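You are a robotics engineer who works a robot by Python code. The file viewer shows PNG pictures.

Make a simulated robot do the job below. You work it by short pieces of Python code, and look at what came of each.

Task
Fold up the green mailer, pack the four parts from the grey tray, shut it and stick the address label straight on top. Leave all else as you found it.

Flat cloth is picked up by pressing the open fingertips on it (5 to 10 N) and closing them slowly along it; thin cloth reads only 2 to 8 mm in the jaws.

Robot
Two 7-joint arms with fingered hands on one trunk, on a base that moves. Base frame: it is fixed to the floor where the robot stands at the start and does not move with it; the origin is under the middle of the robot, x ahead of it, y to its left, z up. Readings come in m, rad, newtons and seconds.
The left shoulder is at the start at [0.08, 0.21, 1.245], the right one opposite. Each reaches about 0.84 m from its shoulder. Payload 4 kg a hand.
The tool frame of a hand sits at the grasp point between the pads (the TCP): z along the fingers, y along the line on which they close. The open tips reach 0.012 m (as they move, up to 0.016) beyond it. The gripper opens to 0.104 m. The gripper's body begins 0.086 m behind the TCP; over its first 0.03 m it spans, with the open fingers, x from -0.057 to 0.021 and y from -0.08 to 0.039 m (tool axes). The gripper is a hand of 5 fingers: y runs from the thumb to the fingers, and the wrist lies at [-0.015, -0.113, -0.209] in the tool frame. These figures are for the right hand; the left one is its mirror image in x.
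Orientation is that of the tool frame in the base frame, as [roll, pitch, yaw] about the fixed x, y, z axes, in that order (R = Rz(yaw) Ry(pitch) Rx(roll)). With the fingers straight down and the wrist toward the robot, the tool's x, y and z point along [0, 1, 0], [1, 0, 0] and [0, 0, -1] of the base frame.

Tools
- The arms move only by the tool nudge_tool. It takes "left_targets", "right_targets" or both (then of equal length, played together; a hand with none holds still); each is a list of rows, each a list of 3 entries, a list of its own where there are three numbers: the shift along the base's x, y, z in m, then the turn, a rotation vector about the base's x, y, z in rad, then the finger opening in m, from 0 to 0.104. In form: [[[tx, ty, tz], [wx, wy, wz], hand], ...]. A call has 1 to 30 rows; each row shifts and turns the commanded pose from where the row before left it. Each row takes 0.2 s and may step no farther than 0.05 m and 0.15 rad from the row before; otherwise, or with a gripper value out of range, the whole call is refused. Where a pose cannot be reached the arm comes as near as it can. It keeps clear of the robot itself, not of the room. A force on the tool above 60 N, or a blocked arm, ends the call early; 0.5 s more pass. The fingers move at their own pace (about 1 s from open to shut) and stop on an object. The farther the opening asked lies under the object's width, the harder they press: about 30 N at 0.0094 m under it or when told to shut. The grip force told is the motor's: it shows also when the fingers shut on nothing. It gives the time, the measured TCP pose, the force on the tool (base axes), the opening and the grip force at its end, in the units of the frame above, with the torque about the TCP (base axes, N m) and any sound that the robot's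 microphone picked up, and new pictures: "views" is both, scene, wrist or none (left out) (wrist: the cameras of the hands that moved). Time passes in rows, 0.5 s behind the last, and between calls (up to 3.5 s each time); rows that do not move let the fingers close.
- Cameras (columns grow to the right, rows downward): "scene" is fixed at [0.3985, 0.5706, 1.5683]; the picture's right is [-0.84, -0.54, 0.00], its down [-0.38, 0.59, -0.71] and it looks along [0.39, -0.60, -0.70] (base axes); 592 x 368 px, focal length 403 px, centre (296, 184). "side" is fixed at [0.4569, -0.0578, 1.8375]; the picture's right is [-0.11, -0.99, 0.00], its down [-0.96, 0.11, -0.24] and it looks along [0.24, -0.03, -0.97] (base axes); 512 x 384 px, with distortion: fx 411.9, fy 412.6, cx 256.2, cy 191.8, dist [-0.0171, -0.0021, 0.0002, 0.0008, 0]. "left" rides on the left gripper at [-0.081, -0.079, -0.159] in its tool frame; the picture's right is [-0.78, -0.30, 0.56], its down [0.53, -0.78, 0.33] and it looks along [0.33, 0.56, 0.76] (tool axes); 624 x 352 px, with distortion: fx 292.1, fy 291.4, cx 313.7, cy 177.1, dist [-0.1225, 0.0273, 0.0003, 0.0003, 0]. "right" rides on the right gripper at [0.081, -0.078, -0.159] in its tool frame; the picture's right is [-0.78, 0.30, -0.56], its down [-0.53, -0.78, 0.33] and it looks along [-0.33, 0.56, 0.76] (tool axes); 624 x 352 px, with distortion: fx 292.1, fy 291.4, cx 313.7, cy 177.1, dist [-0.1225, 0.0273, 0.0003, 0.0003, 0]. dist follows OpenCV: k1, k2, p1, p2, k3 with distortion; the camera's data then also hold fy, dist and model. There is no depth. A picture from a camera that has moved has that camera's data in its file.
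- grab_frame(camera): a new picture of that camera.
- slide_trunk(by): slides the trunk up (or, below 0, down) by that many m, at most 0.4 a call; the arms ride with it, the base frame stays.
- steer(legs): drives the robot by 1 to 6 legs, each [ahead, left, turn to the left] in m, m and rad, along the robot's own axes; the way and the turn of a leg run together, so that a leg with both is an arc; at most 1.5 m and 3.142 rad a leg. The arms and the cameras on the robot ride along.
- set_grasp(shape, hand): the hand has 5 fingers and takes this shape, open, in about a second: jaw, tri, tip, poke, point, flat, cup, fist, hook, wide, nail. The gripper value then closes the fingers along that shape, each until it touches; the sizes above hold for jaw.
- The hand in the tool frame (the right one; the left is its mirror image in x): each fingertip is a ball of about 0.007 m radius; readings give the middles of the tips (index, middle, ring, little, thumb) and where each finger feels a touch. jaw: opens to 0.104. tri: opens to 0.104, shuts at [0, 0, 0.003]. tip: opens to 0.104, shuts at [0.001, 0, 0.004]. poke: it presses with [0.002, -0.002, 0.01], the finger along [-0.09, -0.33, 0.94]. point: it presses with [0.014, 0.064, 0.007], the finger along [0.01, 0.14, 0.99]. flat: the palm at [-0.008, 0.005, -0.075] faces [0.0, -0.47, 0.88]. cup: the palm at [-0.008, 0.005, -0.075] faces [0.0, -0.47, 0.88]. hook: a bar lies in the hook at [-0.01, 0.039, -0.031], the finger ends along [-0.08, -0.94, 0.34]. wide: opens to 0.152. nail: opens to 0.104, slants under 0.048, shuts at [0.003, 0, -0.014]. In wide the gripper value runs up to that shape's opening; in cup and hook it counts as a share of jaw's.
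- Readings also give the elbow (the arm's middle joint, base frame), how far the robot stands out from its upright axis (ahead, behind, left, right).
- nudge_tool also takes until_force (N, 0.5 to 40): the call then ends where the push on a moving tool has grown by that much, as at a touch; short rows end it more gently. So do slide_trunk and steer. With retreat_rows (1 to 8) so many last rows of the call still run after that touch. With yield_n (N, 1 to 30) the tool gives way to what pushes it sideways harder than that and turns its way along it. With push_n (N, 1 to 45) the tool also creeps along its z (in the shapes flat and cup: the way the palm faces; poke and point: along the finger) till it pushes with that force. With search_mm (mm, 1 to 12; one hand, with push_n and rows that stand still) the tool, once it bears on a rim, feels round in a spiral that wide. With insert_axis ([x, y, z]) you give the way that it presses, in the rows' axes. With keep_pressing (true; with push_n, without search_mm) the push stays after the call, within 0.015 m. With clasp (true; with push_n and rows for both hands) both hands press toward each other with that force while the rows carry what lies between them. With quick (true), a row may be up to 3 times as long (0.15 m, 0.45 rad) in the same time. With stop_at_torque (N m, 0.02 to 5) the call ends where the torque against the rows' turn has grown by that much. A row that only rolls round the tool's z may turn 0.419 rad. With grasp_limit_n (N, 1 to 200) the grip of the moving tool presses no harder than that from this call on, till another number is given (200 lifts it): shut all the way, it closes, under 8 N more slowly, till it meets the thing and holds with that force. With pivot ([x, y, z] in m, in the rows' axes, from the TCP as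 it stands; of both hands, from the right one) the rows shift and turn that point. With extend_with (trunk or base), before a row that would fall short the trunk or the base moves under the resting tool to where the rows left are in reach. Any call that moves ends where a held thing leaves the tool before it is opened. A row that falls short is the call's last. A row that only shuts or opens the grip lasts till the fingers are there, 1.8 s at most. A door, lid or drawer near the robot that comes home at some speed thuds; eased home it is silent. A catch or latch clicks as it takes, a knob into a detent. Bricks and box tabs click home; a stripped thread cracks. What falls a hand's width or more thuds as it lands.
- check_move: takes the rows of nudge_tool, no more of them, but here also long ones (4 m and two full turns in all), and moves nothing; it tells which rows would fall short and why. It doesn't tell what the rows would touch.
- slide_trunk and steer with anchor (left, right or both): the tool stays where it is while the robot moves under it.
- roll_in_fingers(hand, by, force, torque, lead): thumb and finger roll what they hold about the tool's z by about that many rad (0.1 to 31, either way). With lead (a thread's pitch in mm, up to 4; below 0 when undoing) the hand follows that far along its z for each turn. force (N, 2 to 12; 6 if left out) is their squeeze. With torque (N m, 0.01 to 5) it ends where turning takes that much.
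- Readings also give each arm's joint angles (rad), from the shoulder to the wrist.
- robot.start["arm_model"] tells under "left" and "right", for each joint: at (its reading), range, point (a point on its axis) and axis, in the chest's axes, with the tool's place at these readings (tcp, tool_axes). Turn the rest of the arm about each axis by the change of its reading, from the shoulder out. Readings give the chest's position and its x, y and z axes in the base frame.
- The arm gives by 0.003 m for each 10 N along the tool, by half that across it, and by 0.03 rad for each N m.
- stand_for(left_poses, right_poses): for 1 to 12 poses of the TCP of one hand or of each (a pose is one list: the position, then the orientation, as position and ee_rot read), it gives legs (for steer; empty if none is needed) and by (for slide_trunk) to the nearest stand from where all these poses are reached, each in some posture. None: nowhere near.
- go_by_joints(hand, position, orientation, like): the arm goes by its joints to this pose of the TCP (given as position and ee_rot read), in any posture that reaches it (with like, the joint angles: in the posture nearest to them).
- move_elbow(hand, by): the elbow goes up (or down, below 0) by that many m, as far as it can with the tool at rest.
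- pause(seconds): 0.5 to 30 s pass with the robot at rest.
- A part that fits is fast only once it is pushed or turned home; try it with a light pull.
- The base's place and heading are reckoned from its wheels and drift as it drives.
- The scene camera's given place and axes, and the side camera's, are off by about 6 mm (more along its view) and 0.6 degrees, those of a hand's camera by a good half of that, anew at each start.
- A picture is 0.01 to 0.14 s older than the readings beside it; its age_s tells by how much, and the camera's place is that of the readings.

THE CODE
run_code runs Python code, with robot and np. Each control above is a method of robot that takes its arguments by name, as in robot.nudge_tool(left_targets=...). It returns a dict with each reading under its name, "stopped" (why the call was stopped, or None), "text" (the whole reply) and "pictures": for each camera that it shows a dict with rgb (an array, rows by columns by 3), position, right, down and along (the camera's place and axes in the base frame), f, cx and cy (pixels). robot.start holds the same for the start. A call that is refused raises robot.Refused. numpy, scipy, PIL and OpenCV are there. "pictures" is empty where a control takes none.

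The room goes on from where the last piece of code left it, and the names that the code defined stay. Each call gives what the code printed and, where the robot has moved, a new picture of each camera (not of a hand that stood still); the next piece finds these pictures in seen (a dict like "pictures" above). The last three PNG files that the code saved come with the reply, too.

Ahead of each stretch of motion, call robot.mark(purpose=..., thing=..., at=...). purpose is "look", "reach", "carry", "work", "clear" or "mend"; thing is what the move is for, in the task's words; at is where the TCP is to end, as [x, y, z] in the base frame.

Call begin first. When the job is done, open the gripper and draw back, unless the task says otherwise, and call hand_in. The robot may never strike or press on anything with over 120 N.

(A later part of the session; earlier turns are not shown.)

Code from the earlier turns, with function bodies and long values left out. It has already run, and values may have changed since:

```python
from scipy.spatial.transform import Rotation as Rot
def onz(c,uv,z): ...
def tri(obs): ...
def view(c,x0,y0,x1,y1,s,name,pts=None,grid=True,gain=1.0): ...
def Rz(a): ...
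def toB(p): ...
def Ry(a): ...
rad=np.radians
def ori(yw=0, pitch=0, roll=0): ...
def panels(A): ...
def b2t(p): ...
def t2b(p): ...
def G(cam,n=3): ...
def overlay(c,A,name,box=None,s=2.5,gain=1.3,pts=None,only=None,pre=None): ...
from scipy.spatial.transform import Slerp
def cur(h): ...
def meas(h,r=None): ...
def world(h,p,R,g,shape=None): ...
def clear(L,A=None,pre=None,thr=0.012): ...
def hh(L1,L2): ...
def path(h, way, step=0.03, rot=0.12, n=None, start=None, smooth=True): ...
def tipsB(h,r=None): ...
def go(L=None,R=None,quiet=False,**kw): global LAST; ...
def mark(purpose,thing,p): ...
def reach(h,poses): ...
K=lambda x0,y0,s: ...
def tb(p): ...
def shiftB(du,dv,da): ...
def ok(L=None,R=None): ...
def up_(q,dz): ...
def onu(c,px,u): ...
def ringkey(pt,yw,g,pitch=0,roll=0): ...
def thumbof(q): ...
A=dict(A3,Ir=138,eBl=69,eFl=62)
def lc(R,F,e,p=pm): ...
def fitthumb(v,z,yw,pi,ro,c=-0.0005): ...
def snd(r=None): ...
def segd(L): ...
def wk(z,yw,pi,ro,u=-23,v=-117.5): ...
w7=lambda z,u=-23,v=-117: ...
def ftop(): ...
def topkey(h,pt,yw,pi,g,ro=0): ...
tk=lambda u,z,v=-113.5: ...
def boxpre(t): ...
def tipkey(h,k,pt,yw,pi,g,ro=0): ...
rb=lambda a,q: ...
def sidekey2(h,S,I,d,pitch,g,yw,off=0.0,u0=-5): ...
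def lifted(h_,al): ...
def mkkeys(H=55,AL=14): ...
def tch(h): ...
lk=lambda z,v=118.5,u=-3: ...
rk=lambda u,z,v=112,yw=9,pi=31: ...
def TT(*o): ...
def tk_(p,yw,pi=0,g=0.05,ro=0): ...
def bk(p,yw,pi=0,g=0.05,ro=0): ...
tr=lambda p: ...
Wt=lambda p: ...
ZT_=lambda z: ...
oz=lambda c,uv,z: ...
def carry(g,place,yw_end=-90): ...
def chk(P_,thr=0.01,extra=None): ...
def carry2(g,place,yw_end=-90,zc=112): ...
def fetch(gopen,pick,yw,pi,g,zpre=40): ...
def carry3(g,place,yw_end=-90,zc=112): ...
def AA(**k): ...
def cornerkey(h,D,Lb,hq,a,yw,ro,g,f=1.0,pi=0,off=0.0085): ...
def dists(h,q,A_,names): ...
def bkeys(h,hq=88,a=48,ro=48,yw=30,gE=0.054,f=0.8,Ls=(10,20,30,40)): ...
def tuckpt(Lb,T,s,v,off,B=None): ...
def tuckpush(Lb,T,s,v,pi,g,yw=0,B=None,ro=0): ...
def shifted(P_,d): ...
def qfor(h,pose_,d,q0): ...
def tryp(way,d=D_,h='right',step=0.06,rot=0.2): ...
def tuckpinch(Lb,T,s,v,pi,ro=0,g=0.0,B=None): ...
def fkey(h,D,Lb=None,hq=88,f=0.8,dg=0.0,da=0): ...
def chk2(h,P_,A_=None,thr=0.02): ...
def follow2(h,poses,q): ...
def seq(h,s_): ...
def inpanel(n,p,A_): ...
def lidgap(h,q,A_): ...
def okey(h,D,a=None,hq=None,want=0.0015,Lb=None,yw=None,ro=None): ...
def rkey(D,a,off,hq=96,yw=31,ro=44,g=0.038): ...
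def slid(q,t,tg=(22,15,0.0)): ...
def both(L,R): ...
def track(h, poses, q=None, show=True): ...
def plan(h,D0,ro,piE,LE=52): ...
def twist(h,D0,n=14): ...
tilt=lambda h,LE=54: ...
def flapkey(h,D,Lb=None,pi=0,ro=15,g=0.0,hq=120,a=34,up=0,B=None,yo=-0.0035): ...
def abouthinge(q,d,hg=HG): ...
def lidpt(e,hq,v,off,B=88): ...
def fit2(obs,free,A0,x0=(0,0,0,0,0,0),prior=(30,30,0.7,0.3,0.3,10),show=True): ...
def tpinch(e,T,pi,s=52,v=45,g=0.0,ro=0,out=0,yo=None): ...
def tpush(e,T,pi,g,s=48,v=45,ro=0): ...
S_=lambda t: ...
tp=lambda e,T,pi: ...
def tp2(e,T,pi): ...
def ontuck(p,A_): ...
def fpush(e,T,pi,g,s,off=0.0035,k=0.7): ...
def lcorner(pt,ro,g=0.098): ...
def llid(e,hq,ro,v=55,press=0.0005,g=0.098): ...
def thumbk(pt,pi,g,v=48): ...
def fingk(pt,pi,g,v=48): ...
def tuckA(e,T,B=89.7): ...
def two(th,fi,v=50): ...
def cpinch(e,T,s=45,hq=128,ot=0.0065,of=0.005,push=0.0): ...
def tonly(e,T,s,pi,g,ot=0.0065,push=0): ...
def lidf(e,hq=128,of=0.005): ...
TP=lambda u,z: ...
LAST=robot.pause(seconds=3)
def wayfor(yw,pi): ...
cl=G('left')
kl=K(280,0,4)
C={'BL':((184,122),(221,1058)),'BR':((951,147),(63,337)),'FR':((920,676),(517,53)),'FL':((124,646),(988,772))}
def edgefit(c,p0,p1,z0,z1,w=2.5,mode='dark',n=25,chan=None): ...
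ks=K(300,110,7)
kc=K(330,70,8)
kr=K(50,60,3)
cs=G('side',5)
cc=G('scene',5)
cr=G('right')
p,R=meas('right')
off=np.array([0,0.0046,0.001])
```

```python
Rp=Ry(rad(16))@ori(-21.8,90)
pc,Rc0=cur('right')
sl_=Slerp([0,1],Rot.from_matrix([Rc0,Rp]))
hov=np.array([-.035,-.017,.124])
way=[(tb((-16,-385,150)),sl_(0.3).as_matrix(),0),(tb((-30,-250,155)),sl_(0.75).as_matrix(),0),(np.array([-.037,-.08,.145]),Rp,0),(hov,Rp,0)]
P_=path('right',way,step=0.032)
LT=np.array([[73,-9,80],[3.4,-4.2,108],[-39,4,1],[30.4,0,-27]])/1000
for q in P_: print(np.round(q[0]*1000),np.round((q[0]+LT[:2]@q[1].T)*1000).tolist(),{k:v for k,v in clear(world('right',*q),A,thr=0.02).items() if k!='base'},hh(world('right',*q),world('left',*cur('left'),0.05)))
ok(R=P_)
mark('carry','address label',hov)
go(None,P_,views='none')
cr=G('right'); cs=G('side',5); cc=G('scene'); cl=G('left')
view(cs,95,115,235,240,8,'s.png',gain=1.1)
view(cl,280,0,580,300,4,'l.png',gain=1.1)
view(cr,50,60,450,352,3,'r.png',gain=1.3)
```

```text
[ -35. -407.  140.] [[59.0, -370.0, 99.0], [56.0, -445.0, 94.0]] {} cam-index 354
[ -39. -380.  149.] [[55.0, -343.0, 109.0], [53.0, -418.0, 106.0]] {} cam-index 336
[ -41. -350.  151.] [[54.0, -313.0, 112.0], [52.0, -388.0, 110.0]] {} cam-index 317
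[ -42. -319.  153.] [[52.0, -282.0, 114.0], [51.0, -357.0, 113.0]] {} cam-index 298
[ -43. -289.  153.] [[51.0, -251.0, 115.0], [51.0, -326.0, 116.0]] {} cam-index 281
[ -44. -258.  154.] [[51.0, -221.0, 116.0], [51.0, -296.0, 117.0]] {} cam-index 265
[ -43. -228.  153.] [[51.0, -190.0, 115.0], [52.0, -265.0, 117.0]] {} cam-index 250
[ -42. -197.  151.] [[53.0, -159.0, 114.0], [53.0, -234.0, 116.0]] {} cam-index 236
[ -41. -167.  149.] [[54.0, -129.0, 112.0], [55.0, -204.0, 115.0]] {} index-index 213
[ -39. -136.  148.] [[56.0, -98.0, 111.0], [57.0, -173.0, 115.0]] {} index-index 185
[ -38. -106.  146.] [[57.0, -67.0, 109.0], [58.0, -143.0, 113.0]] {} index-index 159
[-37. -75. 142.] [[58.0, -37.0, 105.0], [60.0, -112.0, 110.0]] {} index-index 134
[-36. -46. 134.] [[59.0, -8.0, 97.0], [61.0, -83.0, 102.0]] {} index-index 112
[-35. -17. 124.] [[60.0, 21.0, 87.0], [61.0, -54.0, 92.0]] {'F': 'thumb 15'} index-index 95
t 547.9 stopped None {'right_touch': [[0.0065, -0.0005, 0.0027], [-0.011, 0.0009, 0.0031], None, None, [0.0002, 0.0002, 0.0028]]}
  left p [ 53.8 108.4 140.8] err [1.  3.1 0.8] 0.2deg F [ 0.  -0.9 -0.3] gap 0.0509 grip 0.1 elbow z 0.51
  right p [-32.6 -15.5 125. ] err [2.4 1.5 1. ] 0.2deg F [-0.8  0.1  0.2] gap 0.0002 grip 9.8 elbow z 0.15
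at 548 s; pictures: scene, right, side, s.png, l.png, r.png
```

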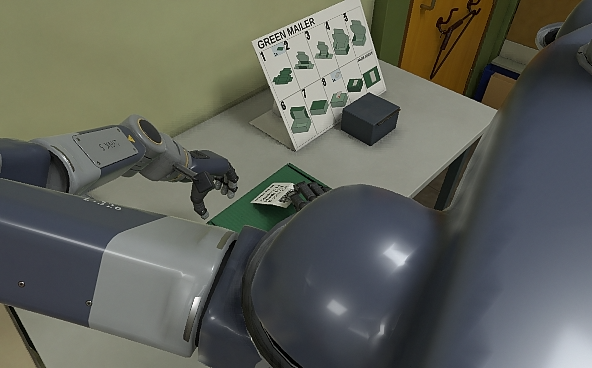

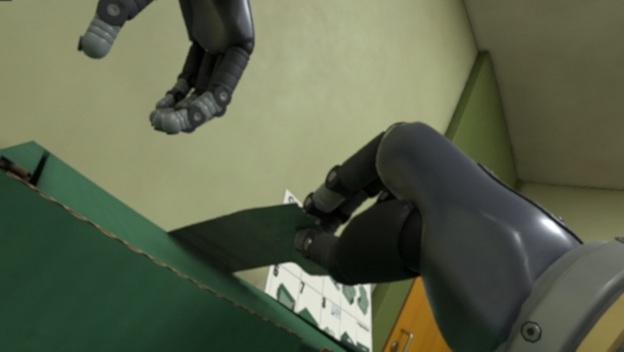

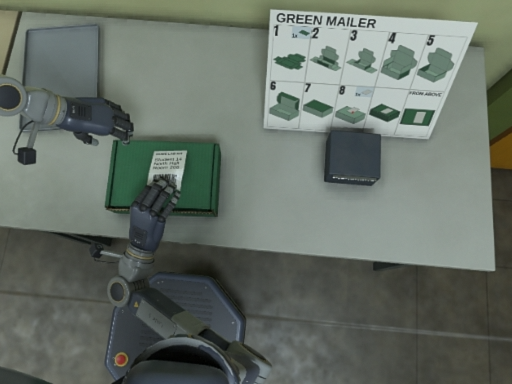

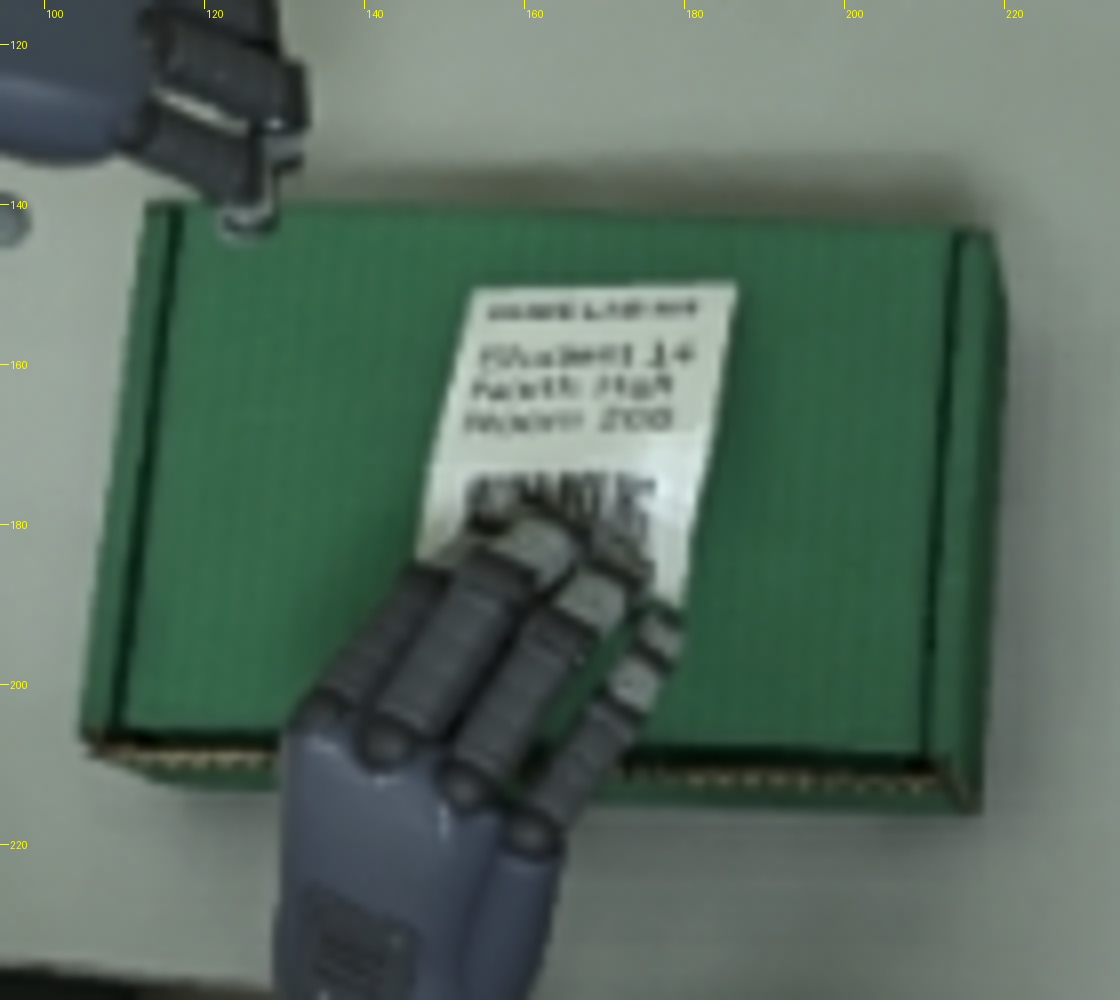

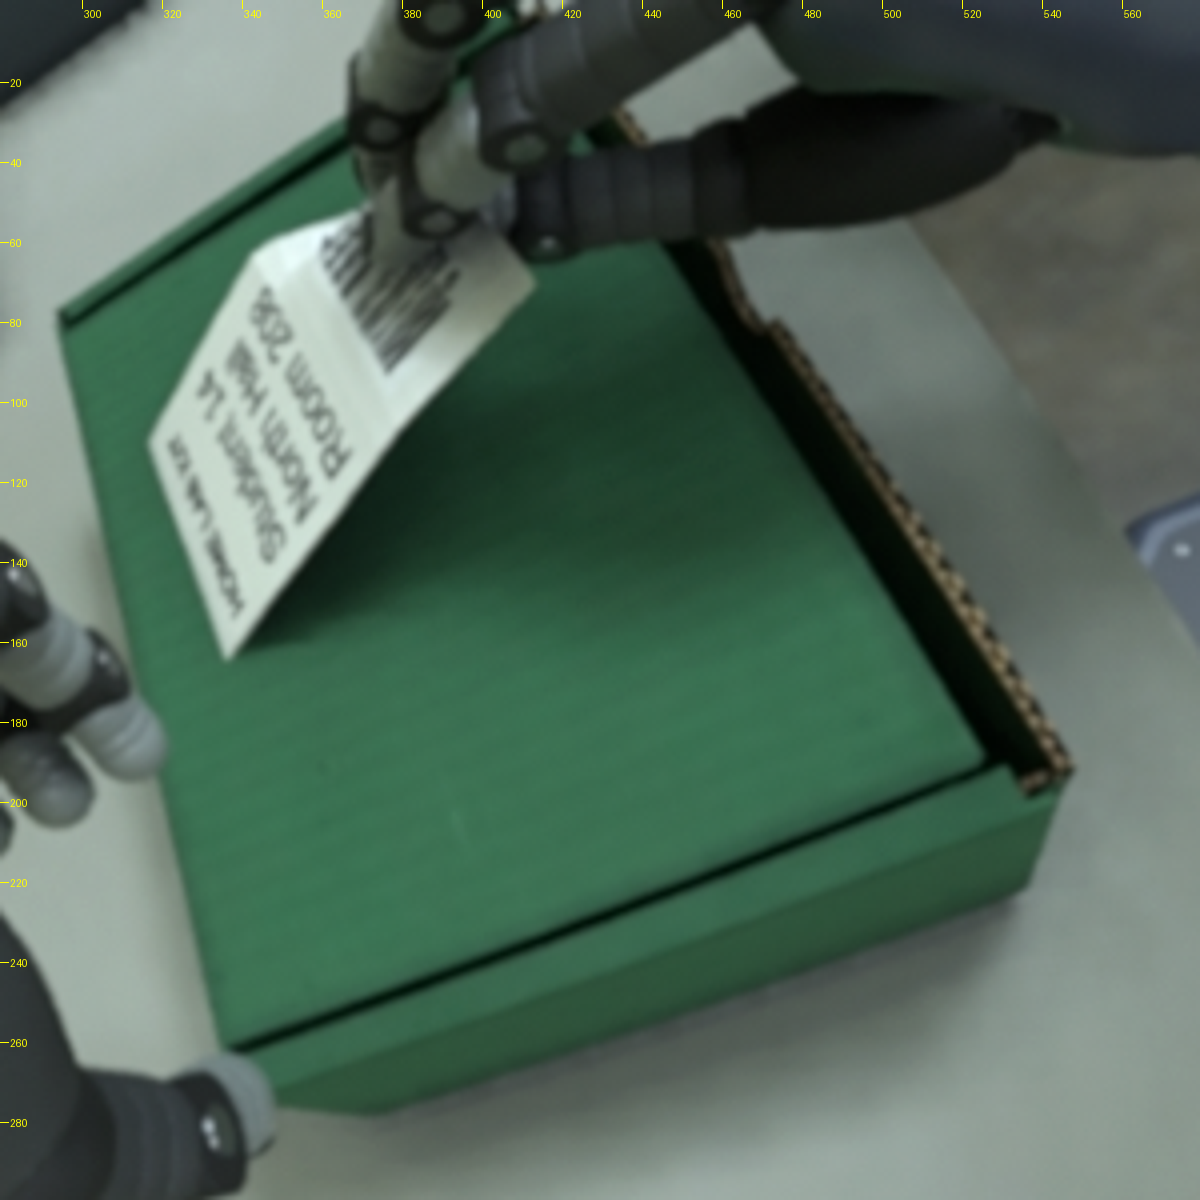

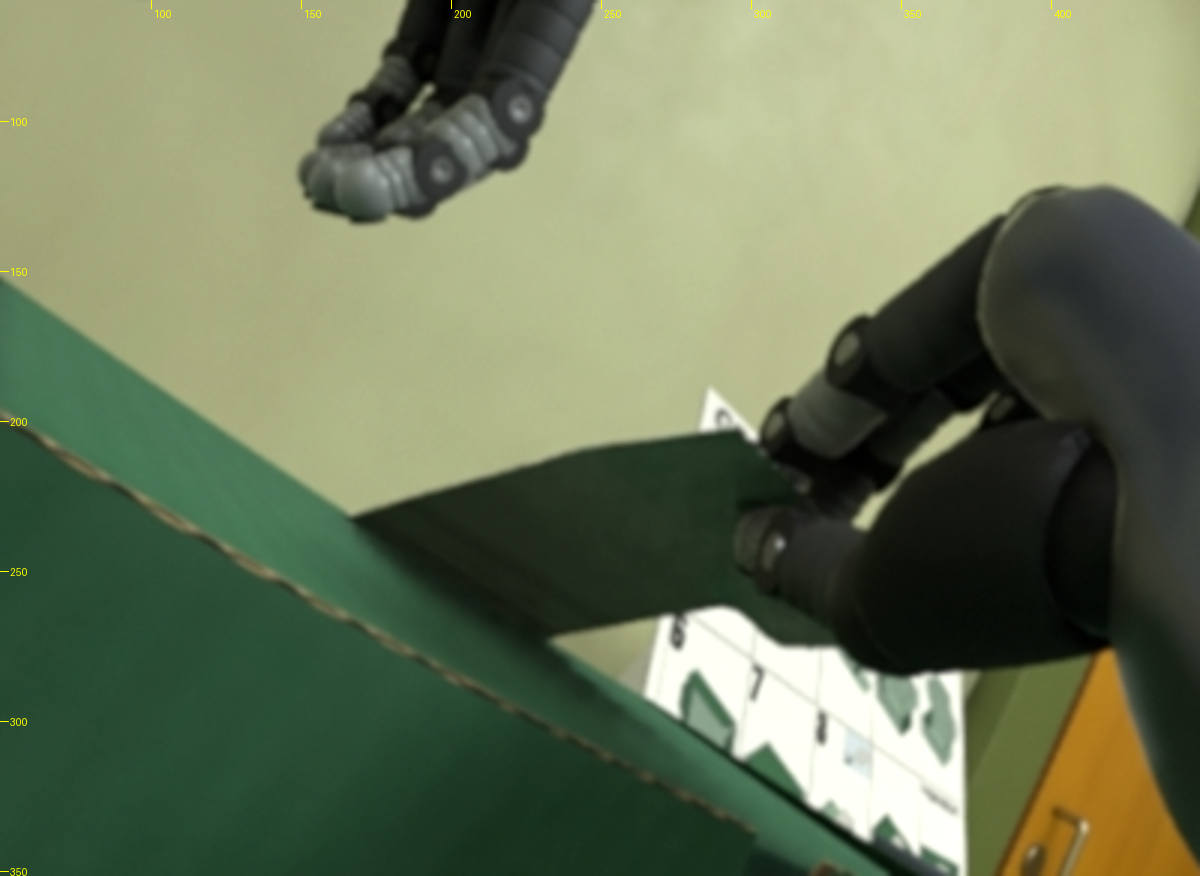

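```python
ks=K(95,115,8); kl=K(280,0,4); kr=K(50,60,3)
view(cc,235,165,335,225,11,'c.png',gain=1.1)
for k,o in {'FL':[(cs,ks(473,289)),(cl,kl(227,661)),(cr,kr(352,518))],'FR':[(cs,ks(738,282)),(cl,kl(147,442)),(cr,kr(545,638))],'NL':[(cl,kl(537,285)),(cr,kr(738,430))],
            'kinkL':[(cl,kl(400,432)),(cr,kr(580,450))],'kinkR':[(cl,kl(254,250)),(cr,kr(722,605))]}.items():
    X,e=tri(o); print(k,np.round(t2b(X)*1000,1),e)
    if len(o)==3:
        X,e=tri(o[:2]); print('   side+left',np.round(t2b(X)*1000,1),e)
print('lid corners now')
for k,(a,b) in {'BR':((951,227),(63,333)),'FL':((124,726),(986,761)),'BL':((184,202),(221,1053))}.items():
    p,e=tri([(cs,ks(*a)),(cl,kl(*b))]); print(k,np.round(t2b(p)*1000,1),e)
print(np.round(tipsB('right')*1000,1))
```

```text
FL [56.  25.5 74.7] [0.6, 0.9, 0.6]
   side+left [55.9 25.8 75.5] [0.4, 1.1]
FR [ 61.8 -51.4  74.7] [0.2, 0.8, 0.7]
   side+left [ 61.4 -51.5  75.4] [0.2, 0.5]
NL [-45.3  18.9 127.7] [0.1, 0.1]
kinkL [ -9.7  21.8 113. ] [0.7, 0.9]
kinkR [  6.2 -54.1 108. ] [0.9, 1.1]
lid corners now
BR [  80.4 -112.6   75.1] [0.4, 0.7]
FL [-75.7 113.3  72.1] [0.1, 0.4]
BL [ 80.8 114.4  74. ] [0.2, 0.6]
[[-25.2 -12.8 128.1]
 [-31.1 -27.5 131.5]
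 [-41.9 -40.  130.5]
 [-57.3 -49.5 134.5]
 [-31.6 -16.1 118.3]]
at 548 s; pictures: c.png
```

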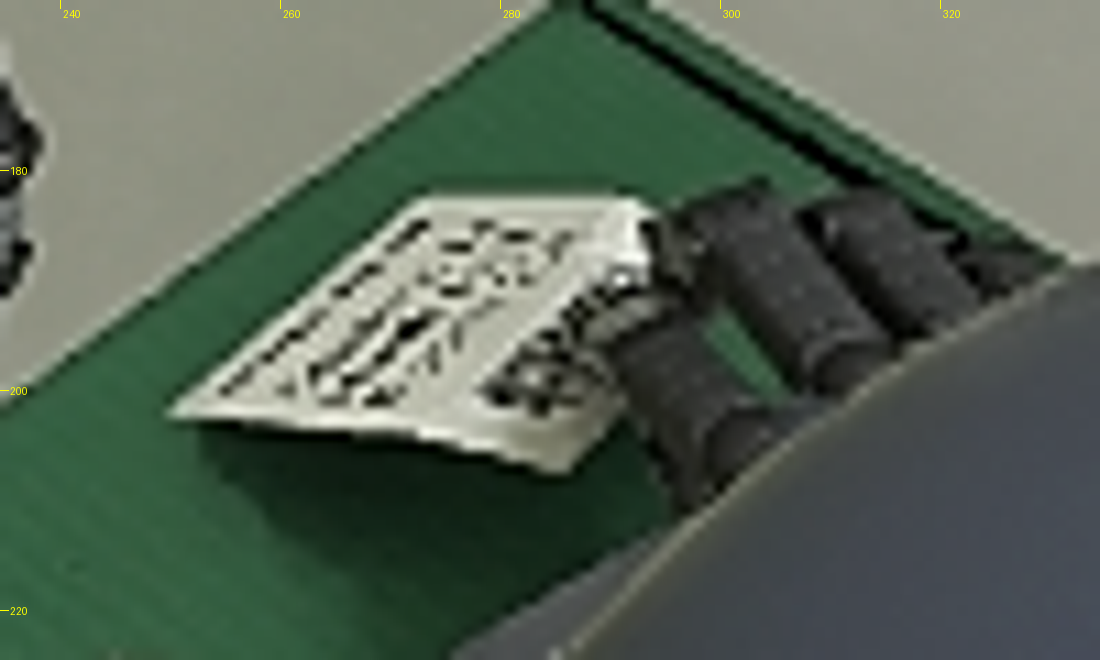

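```python
pc,Rc0=cur('right')
Rq=Rz(rad(-3.9))@Ry(rad(-2))@Rc0
P_=path('right',[(pc+[0,0,0.005],Rz(rad(-1))@Ry(rad(-1.5))@Rc0,0),(pc+[0,0.001,0.008],Rq,0)],n=4)
ok(R=P_)
mark('carry','address label',P_[-1][0])
go(None,P_,views='none')
cr=G('right'); cs=G('side',5); cc=G('scene'); cl=G('left')
view(cs,95,115,235,240,8,'s.png',gain=1.1)
view(cl,280,0,580,300,4,'l.png',gain=1.1)
view(cr,50,60,450,352,3,'r.png',gain=1.3)
```

```text
t 549.8 stopped None {'right_touch': [[0.006, 0.0001, 0.003], [-0.0101, 0.0013, 0.0028], None, None, [0.0003, -0.0001, 0.003]]}
  left p [ 53.6 107.8 140.9] err [0.8 2.6 0.9] 0.2deg F [ 0.5 -0.  -0.3] gap 0.0509 grip 0.1 elbow z 0.51
  right p [-34.7 -16.8 132.3] err [ 0.3 -0.8  0.3] 0.2deg F [ 0.4  0.7 -0.3] gap 0.0002 grip 9.7 elbow z 0.14
at 550 s; pictures: scene, right, side, s.png, l.png, r.png
```

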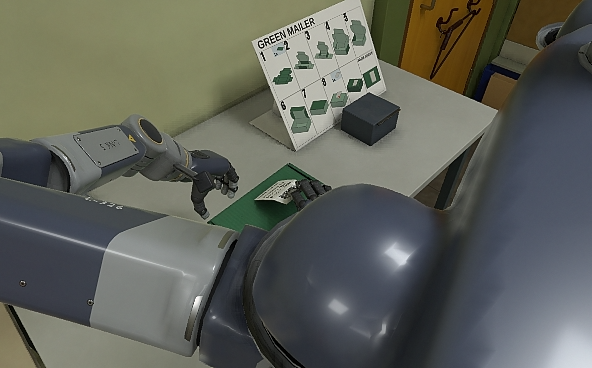

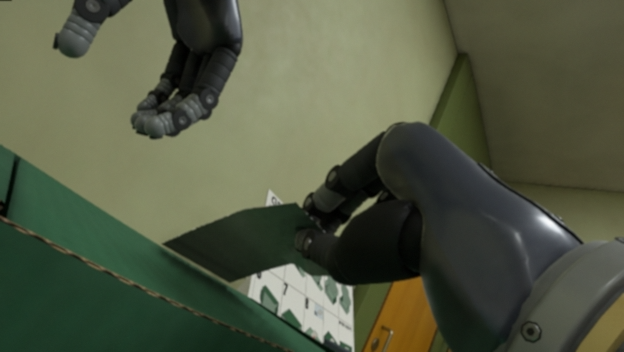

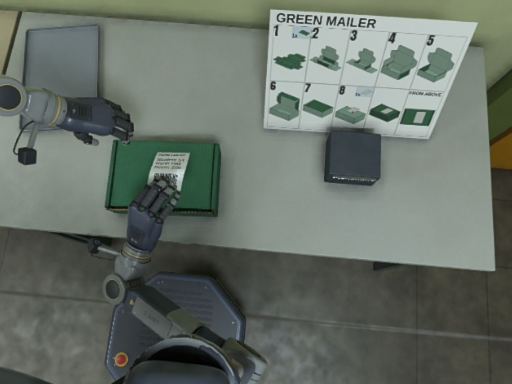

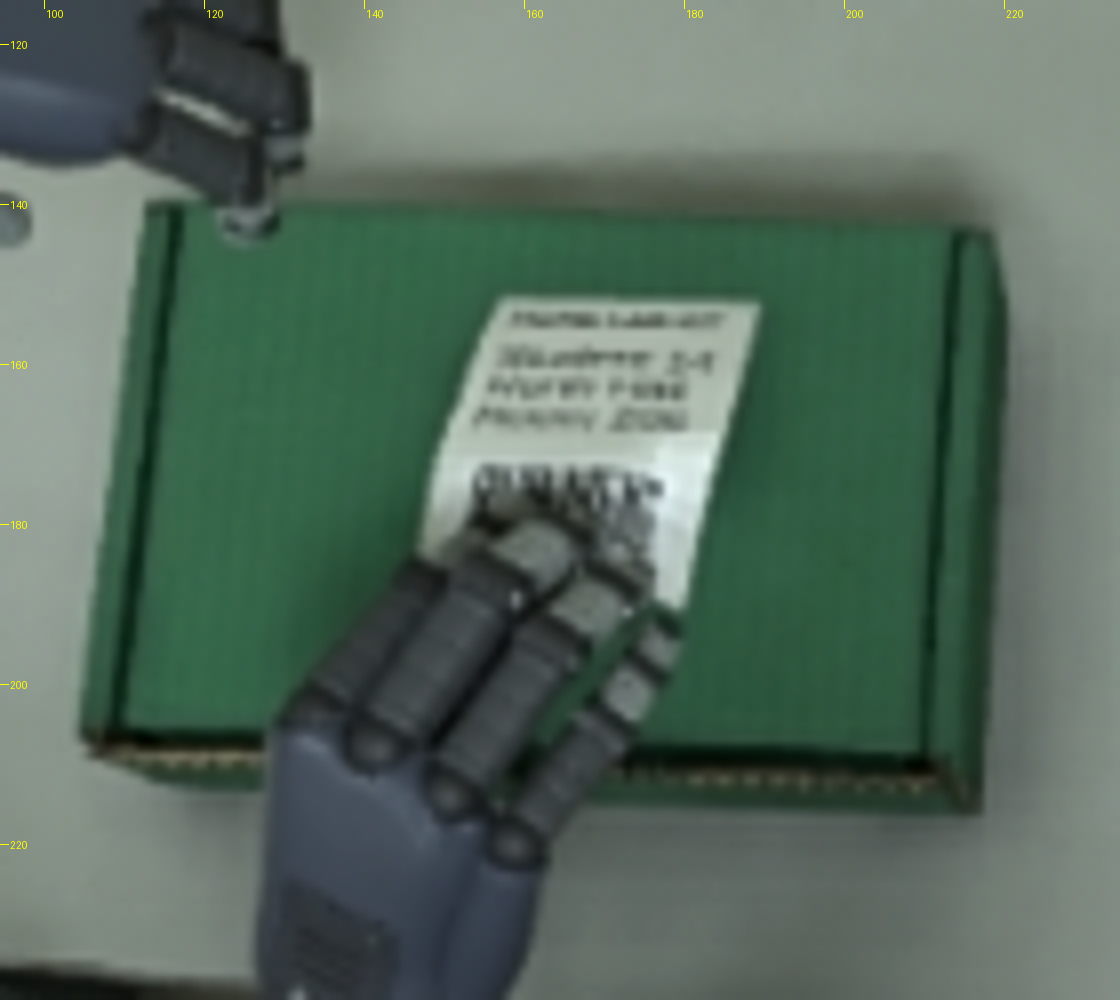

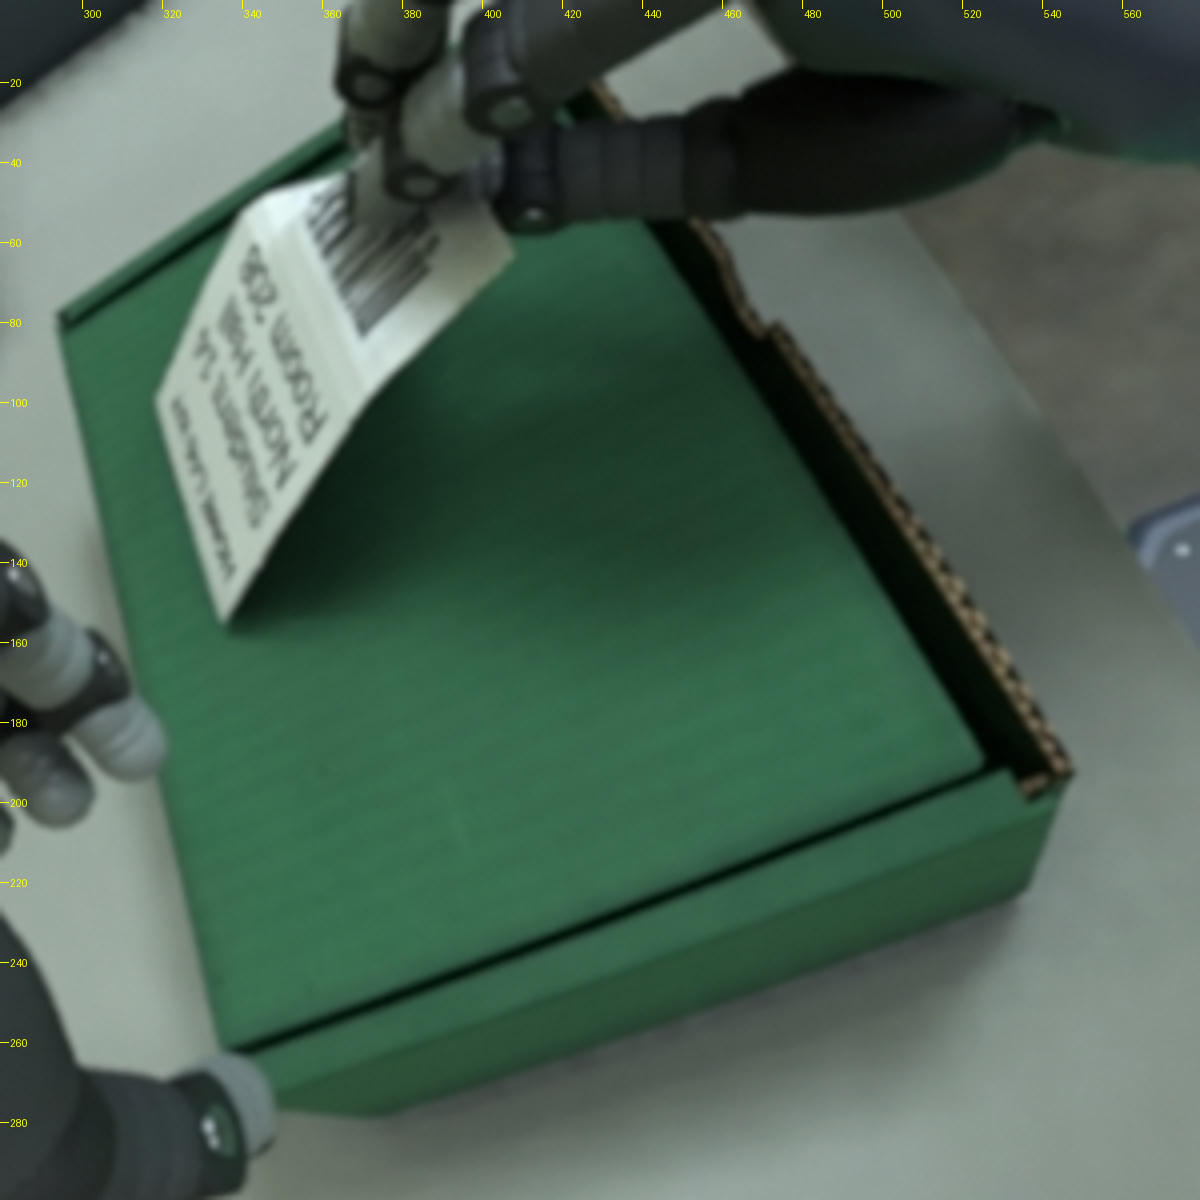

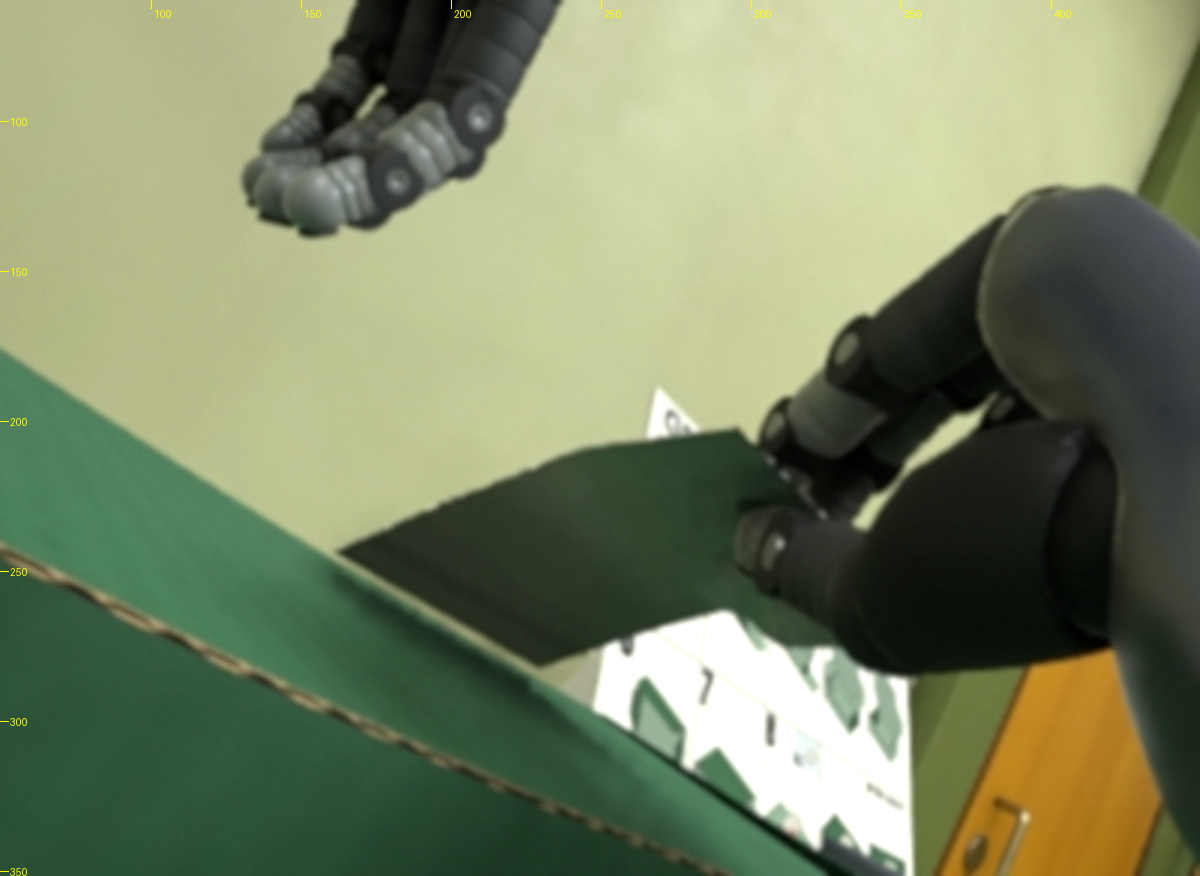

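```python
PT={}
for k,o in {'FL':[(cs,ks(498,297)),(cl,kl(224,626)),(cr,kr(335,552))],'FR':[(cs,ks(762,303)),(cl,kl(155,402)),(cr,kr(540,666))],'NL':[(cl,kl(516,256)),(cr,kr(738,429))],
            'kinkL':[(cl,kl(374,395)),(cr,kr(580,450))],'kinkR':[(cl,kl(243,212)),(cr,kr(725,609))]}.items():
    X,e=tri(o); PT[k]=t2b(X)*1000; print(k,np.round(PT[k],1),e)
d=PT['FL']-PT['FR']; print('far edge yaw',np.degrees(np.arctan2(-d[0],d[1]))); d=PT['FL']-PT['NL']; print('left edge yaw',np.degrees(np.arctan2(d[1],d[0])))
print('far edge (side, subpixel)',edgefit(cs,ks(498,297),ks(762,303),PT['FL'][2],PT['FR'][2],w=1.6,mode='edge'))
print('back',edgefit(cs,ks(320,206),ks(951,227),75,75,mode='edge',chan=(1,-1,0)))
print('left gap',edgefit(cs,ks(176,205),ks(116,730),75,72),'right gap',edgefit(cs,ks(957,230),ks(927,756),75,72))
print(np.linalg.norm(PT['FL']-PT['kinkL']),np.linalg.norm(PT['NL']-PT['kinkL']),np.linalg.norm(PT['FR']-PT['kinkR']))
print(LAST['right_joint angles'],LAST['left_joint angles'])
```

```text
FL [53.1 17.6 77.4] [0.4, 1.1, 0.6]
FR [ 54.3 -59.4  78.9] [0.1, 0.8, 0.9]
NL [-44.6  17.3 135.8] [0.2, 0.2]
kinkL [ -9.4  18.  122.3] [1.3, 1.6]
kinkR [  2.6 -58.8 117. ] [0.1, 0.1]
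far edge yaw 0.8846104450482793
left edge yaw 0.19646964840077144
far edge (side, subpixel) (array([ 53.8, -21. ,  78.2]), np.float64(0.56), 0.25)
back (array([ 81.5, -19.5,  75. ]), np.float64(-0.11), 0.22)
left gap (array([  0.3, 115.8,  73.5]), np.float64(0.06), 0.18) right gap (array([   1.3, -114. ,   73.5]), np.float64(-0.09), 0.19)
76.92332119270058 37.805746827870685 64.25221648995847
[-1.127, -0.112, 0.019, 1.379, -2.005, -1.587, 1.799] [0.546, 1.784, -2.15, 1.501, -0.625, 0.557, 2.093]
at 550 s; pictures: none, as the robot has not moved
```

```python
A['L']=91.2
pc,Rc0=cur('right')
for dp,z in [(4,110),(6,108),(8,106),(10,104)]:
    Rl=Rz(rad(-0.3))@Ry(rad(dp))@Rc0; q=(np.array([-.035,-.016,z/1000]),Rl,0)
    print(dp,z,{k:v for k,v in clear(world('right',*q),A,thr=0.02).items() if k!='base'}, 'open',{k:v for k,v in clear(world('right',q[0],q[1],0.016),A,thr=0.02).items() if k!='base'})
Lq=bk((54,-20,85),-84,0,0.04)
print(hh(world('right',*q),world('left',*Lq)))
PLn=path('left',[bk((55,20,122),-83,0,0.042),bk((55,-20,104),-84,0,0.04)],n=6)
print(reach('left',PLn+[Lq])); print(track('left',PLn+[Lq])[-1])
print(np.round(panels(A)['F']*1000,1))
```

```text
4 110 {'F': 'thumb 3', 'L': 'thumb 6', 'T': 'thumb 5'} open {'F': 'thumb 2', 'L': 'thumb 7', 'T': 'thumb 5'}
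6 108 {'F': 'thumb 2', 'L': 'thumb 6', 'T': 'thumb 5'} open {'F': 'thumb 2', 'L': 'thumb 6', 'T': 'thumb 5'}
8 106 {'F': 'thumb 1', 'L': 'thumb 6', 'T': 'thumb 5'} open {'F': 'thumb 1', 'L': 'thumb 6', 'T': 'thumb 5'}
10 104 {'F': 'thumb 1', 'L': 'thumb 6', 'T': 'thumb 5'} open {'F': 'thumb 1', 'L': 'thumb 5', 'T': 'thumb 4'}
index-thumb 61
['every row is in reach']
(array([ 0.21,  1.52, -2.05,  1.24, -0.99,  0.55,  2.41]), np.float64(0.0), (np.float64(0.5193542962987991), 3), array([-55., 338., 431.]))
[[ -77.5 -120.    -1.4]
 [ -84.7 -120.    73.3]
 [ -84.7  120.    73.3]
 [ -77.5  120.    -1.4]]
at 550 s; pictures: scene, side
```

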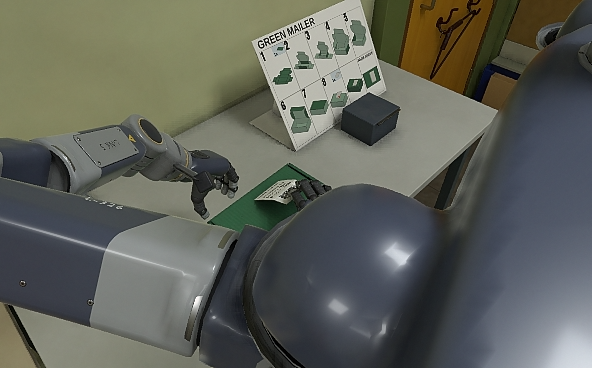

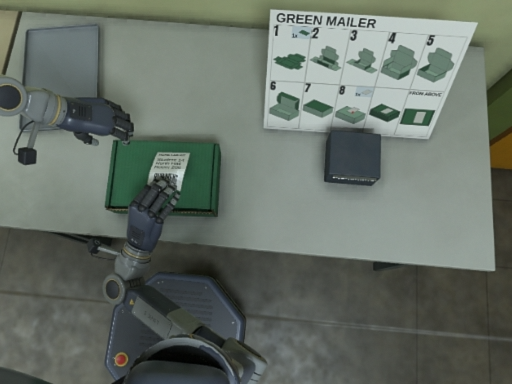

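```python
Rl=Rz(rad(-0.3))@Ry(rad(4))@Rc0; lay=(np.array([-.034,-.016,0.114]),Rl,0)
P_=path('right',[lay],n=5)
PLn=path('left',[bk((55,62,118),-83,0,0.042)],n=5)
print(both(PLn,P_)[0])
mark('carry','address label',lay[0])
go(PLn,P_,views='none')
cr=G('right'); cs=G('side',5); cc=G('scene'); cl=G('left')
view(cs,95,115,235,240,8,'s.png',gain=1.1)
view(cl,250,0,580,300,3.6,'l.png',gain=1.1)
view(cr,50,60,450,352,3,'r.png',gain=1.3)
```

```text
every row is in reach
t 551.3 stopped None {'right_touch': [[0.0064, -0.0014, 0.0032], [-0.0117, 0.0008, 0.0035], None, None, [0.0007, -0.0011, 0.0037]]}
  left p [ 55.9  63.5 118.1] err [0.9 1.5 0.1] 0.2deg F [-0.  -0.6 -0.4] gap 0.0421 grip 0.2 elbow z 0.50
  right p [-32.1 -16.9 114. ] err [ 1.9 -0.9 -0. ] 0.1deg F [-0.2 -0.7  0.3] gap 0.0002 grip 10.1 elbow z 0.14
at 551 s; pictures: scene, right, left, side, s.png, l.png, r.png
```

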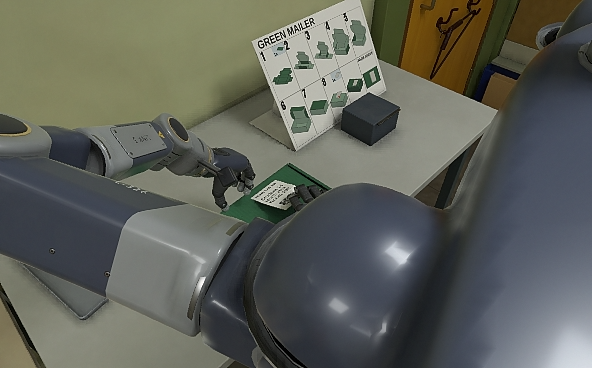

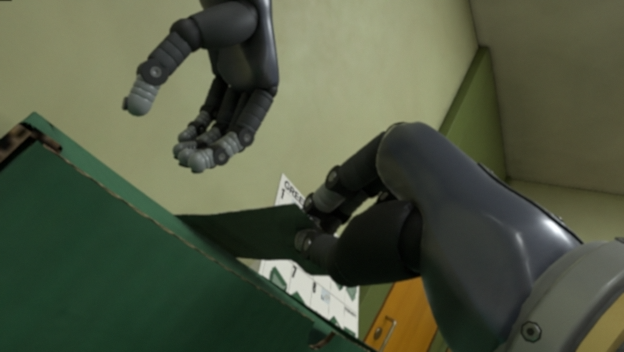

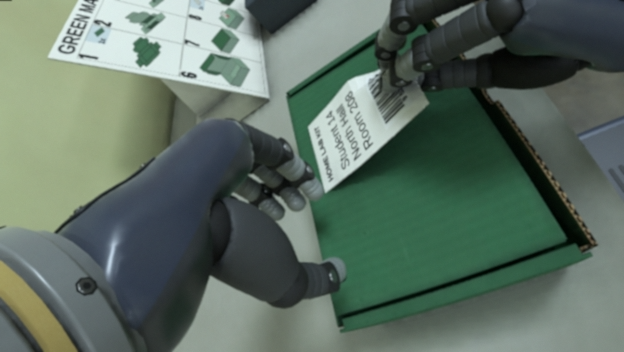

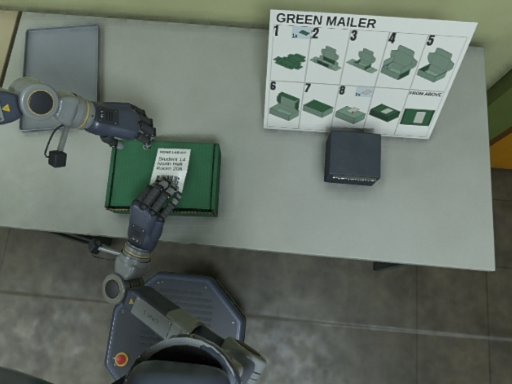

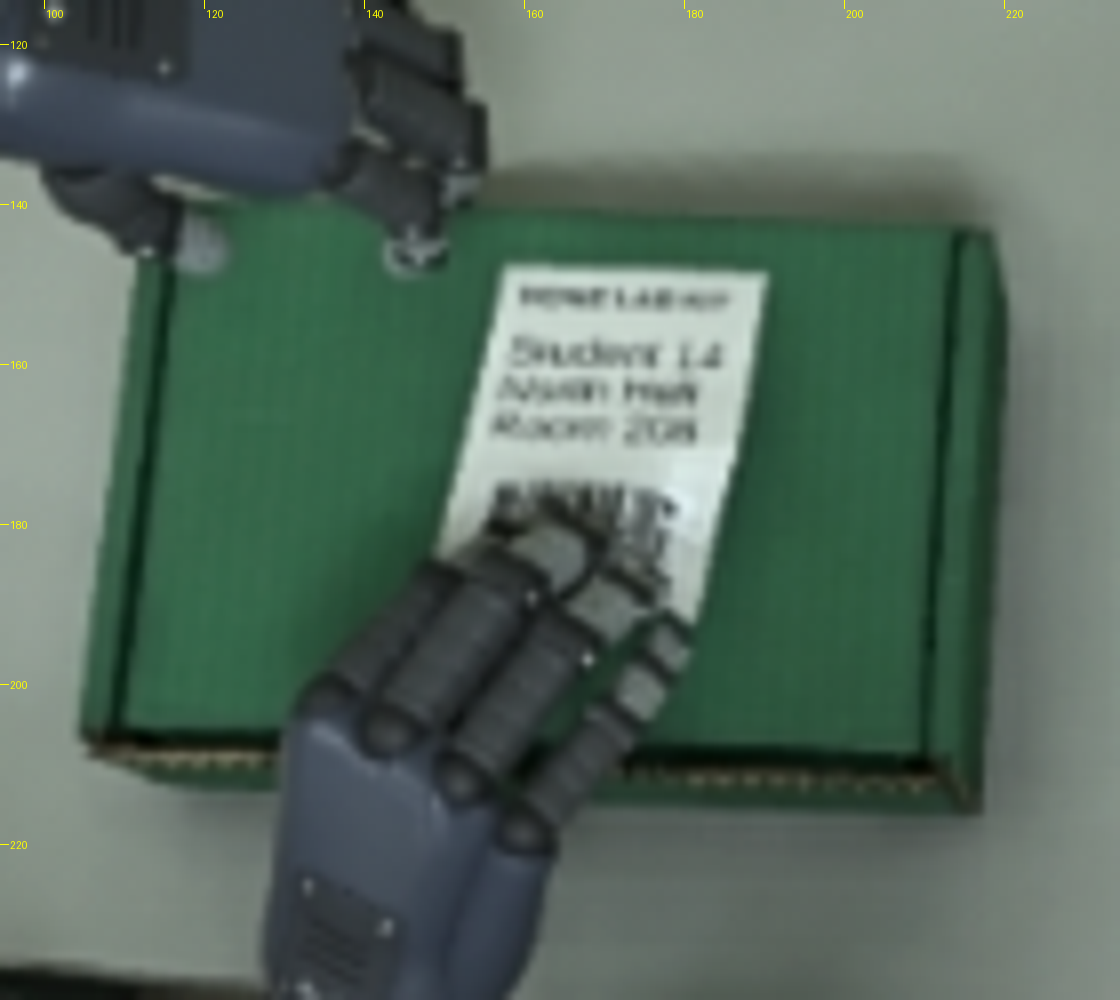

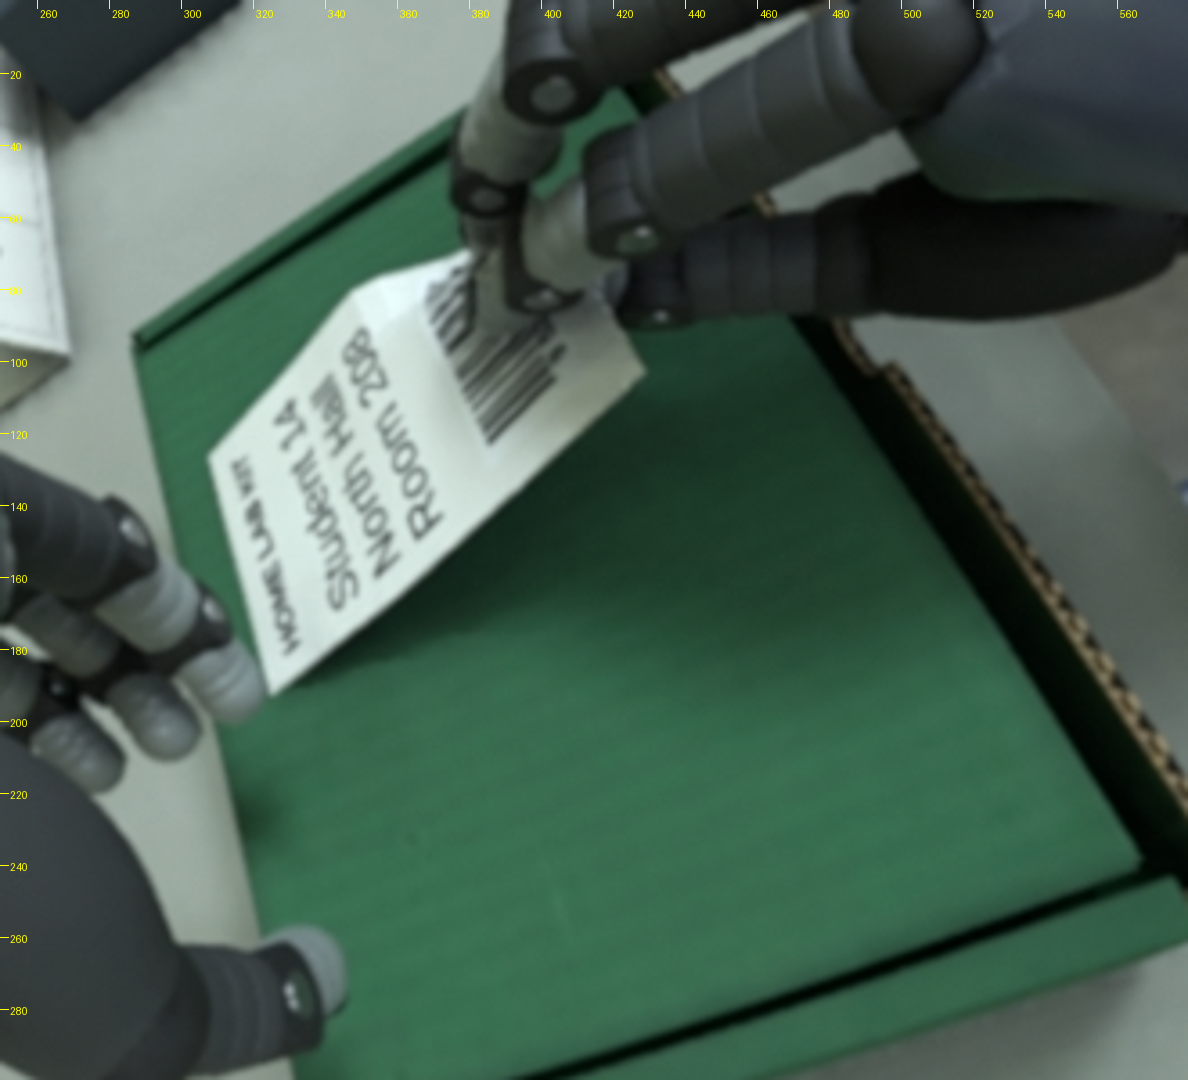

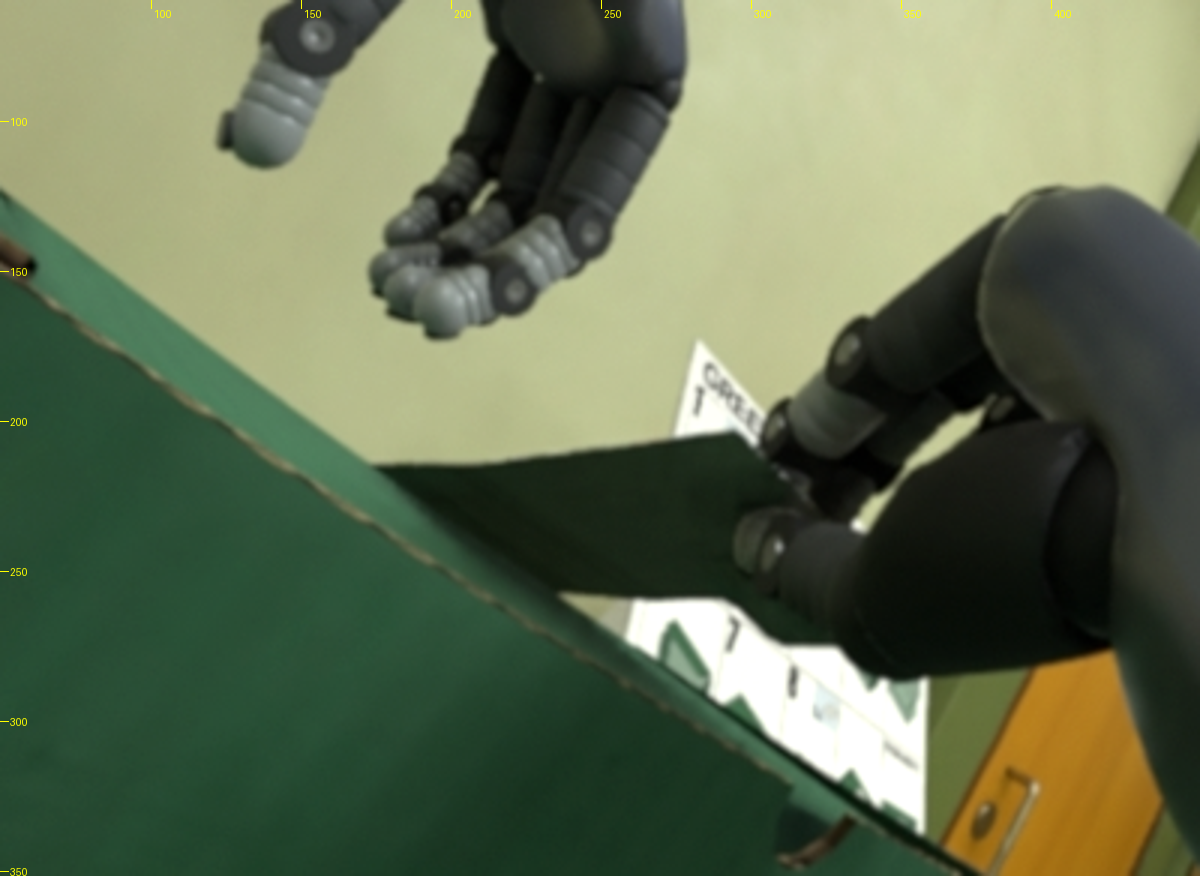

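```python
kl=K(250,0,3.6)
for k,o in {'FL':[(cs,ks(505,265)),(cl,kl(272,697))],'FR':[(cs,ks(770,272)),(cl,kl(207,457))],'NL':[(cl,kl(648,373)),(cr,kr(738,431))],'lidBR':[(cs,ks(951,227)),(cl,kl(136,353))]}.items():
    X,e=tri(o); PT[k]=t2b(X)*1000; print(k,np.round(PT[k],1),e)
d=PT['FL']-PT['FR']; print('far edge yaw',np.degrees(np.arctan2(-d[0],d[1]))); d=PT['FL']-PT['NL']; print('left edge yaw',np.degrees(np.arctan2(d[1],d[0])))
print('far edge (side)',edgefit(cs,ks(505,265),ks(770,272),74.5,74.5,w=1.6,mode='edge'))
print('back (side)',edgefit(cs,ks(500,211),ks(951,227),75,75,mode='edge',chan=(1,-1,0)))
print('far edge (left)',edgefit(cl,kl(262,660),kl(207,457),74.5,74.5,w=2.5,mode='edge'))
print('back (left)',edgefit(cl,kl(135,365),kl(176,545),75,75,w=2.5,mode='edge',chan=(1,-1,0)),edgefit(cl,kl(215,740),kl(258,915),75,75,w=2.5,mode='edge',chan=(1,-1,0)))
print(np.round(tipsB('left')*1000,1))
```

```text
FL [63.9 17.  76.1] [0.2, 0.6]
FR [ 65.3 -60.6  75.6] [0.0, 0.0]
NL [-41.9  16.8 118.2] [0.4, 0.4]
lidBR [  80.2 -112.8   77. ] [0.2, 0.4]
far edge yaw 1.014245944925192
left edge yaw 0.06888273995886414
far edge (side) (array([ 64.9, -21.5,  74.5]), np.float64(0.44), 0.17)
back (side) (array([ 81.5, -46.1,  75. ]), np.float64(-0.22), 0.26)
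far edge (left) (array([ 65. , -26.4,  74.5]), np.float64(0.87), 0.06)
back (left) (array([ 81.4, -73.2,  75. ]), np.float64(0.75), 0.09) (array([80.2, 43.3, 75. ]), np.float64(0.03), 0.2)
[[ 53.8  35.6 114.2]
 [ 70.2  37.1 113.9]
 [ 87.8  38.1 117.9]
 [102.4  38.  129.8]
 [ 52.1  91.6 115.4]]
at 551 s; pictures: none, as the robot has not moved
```

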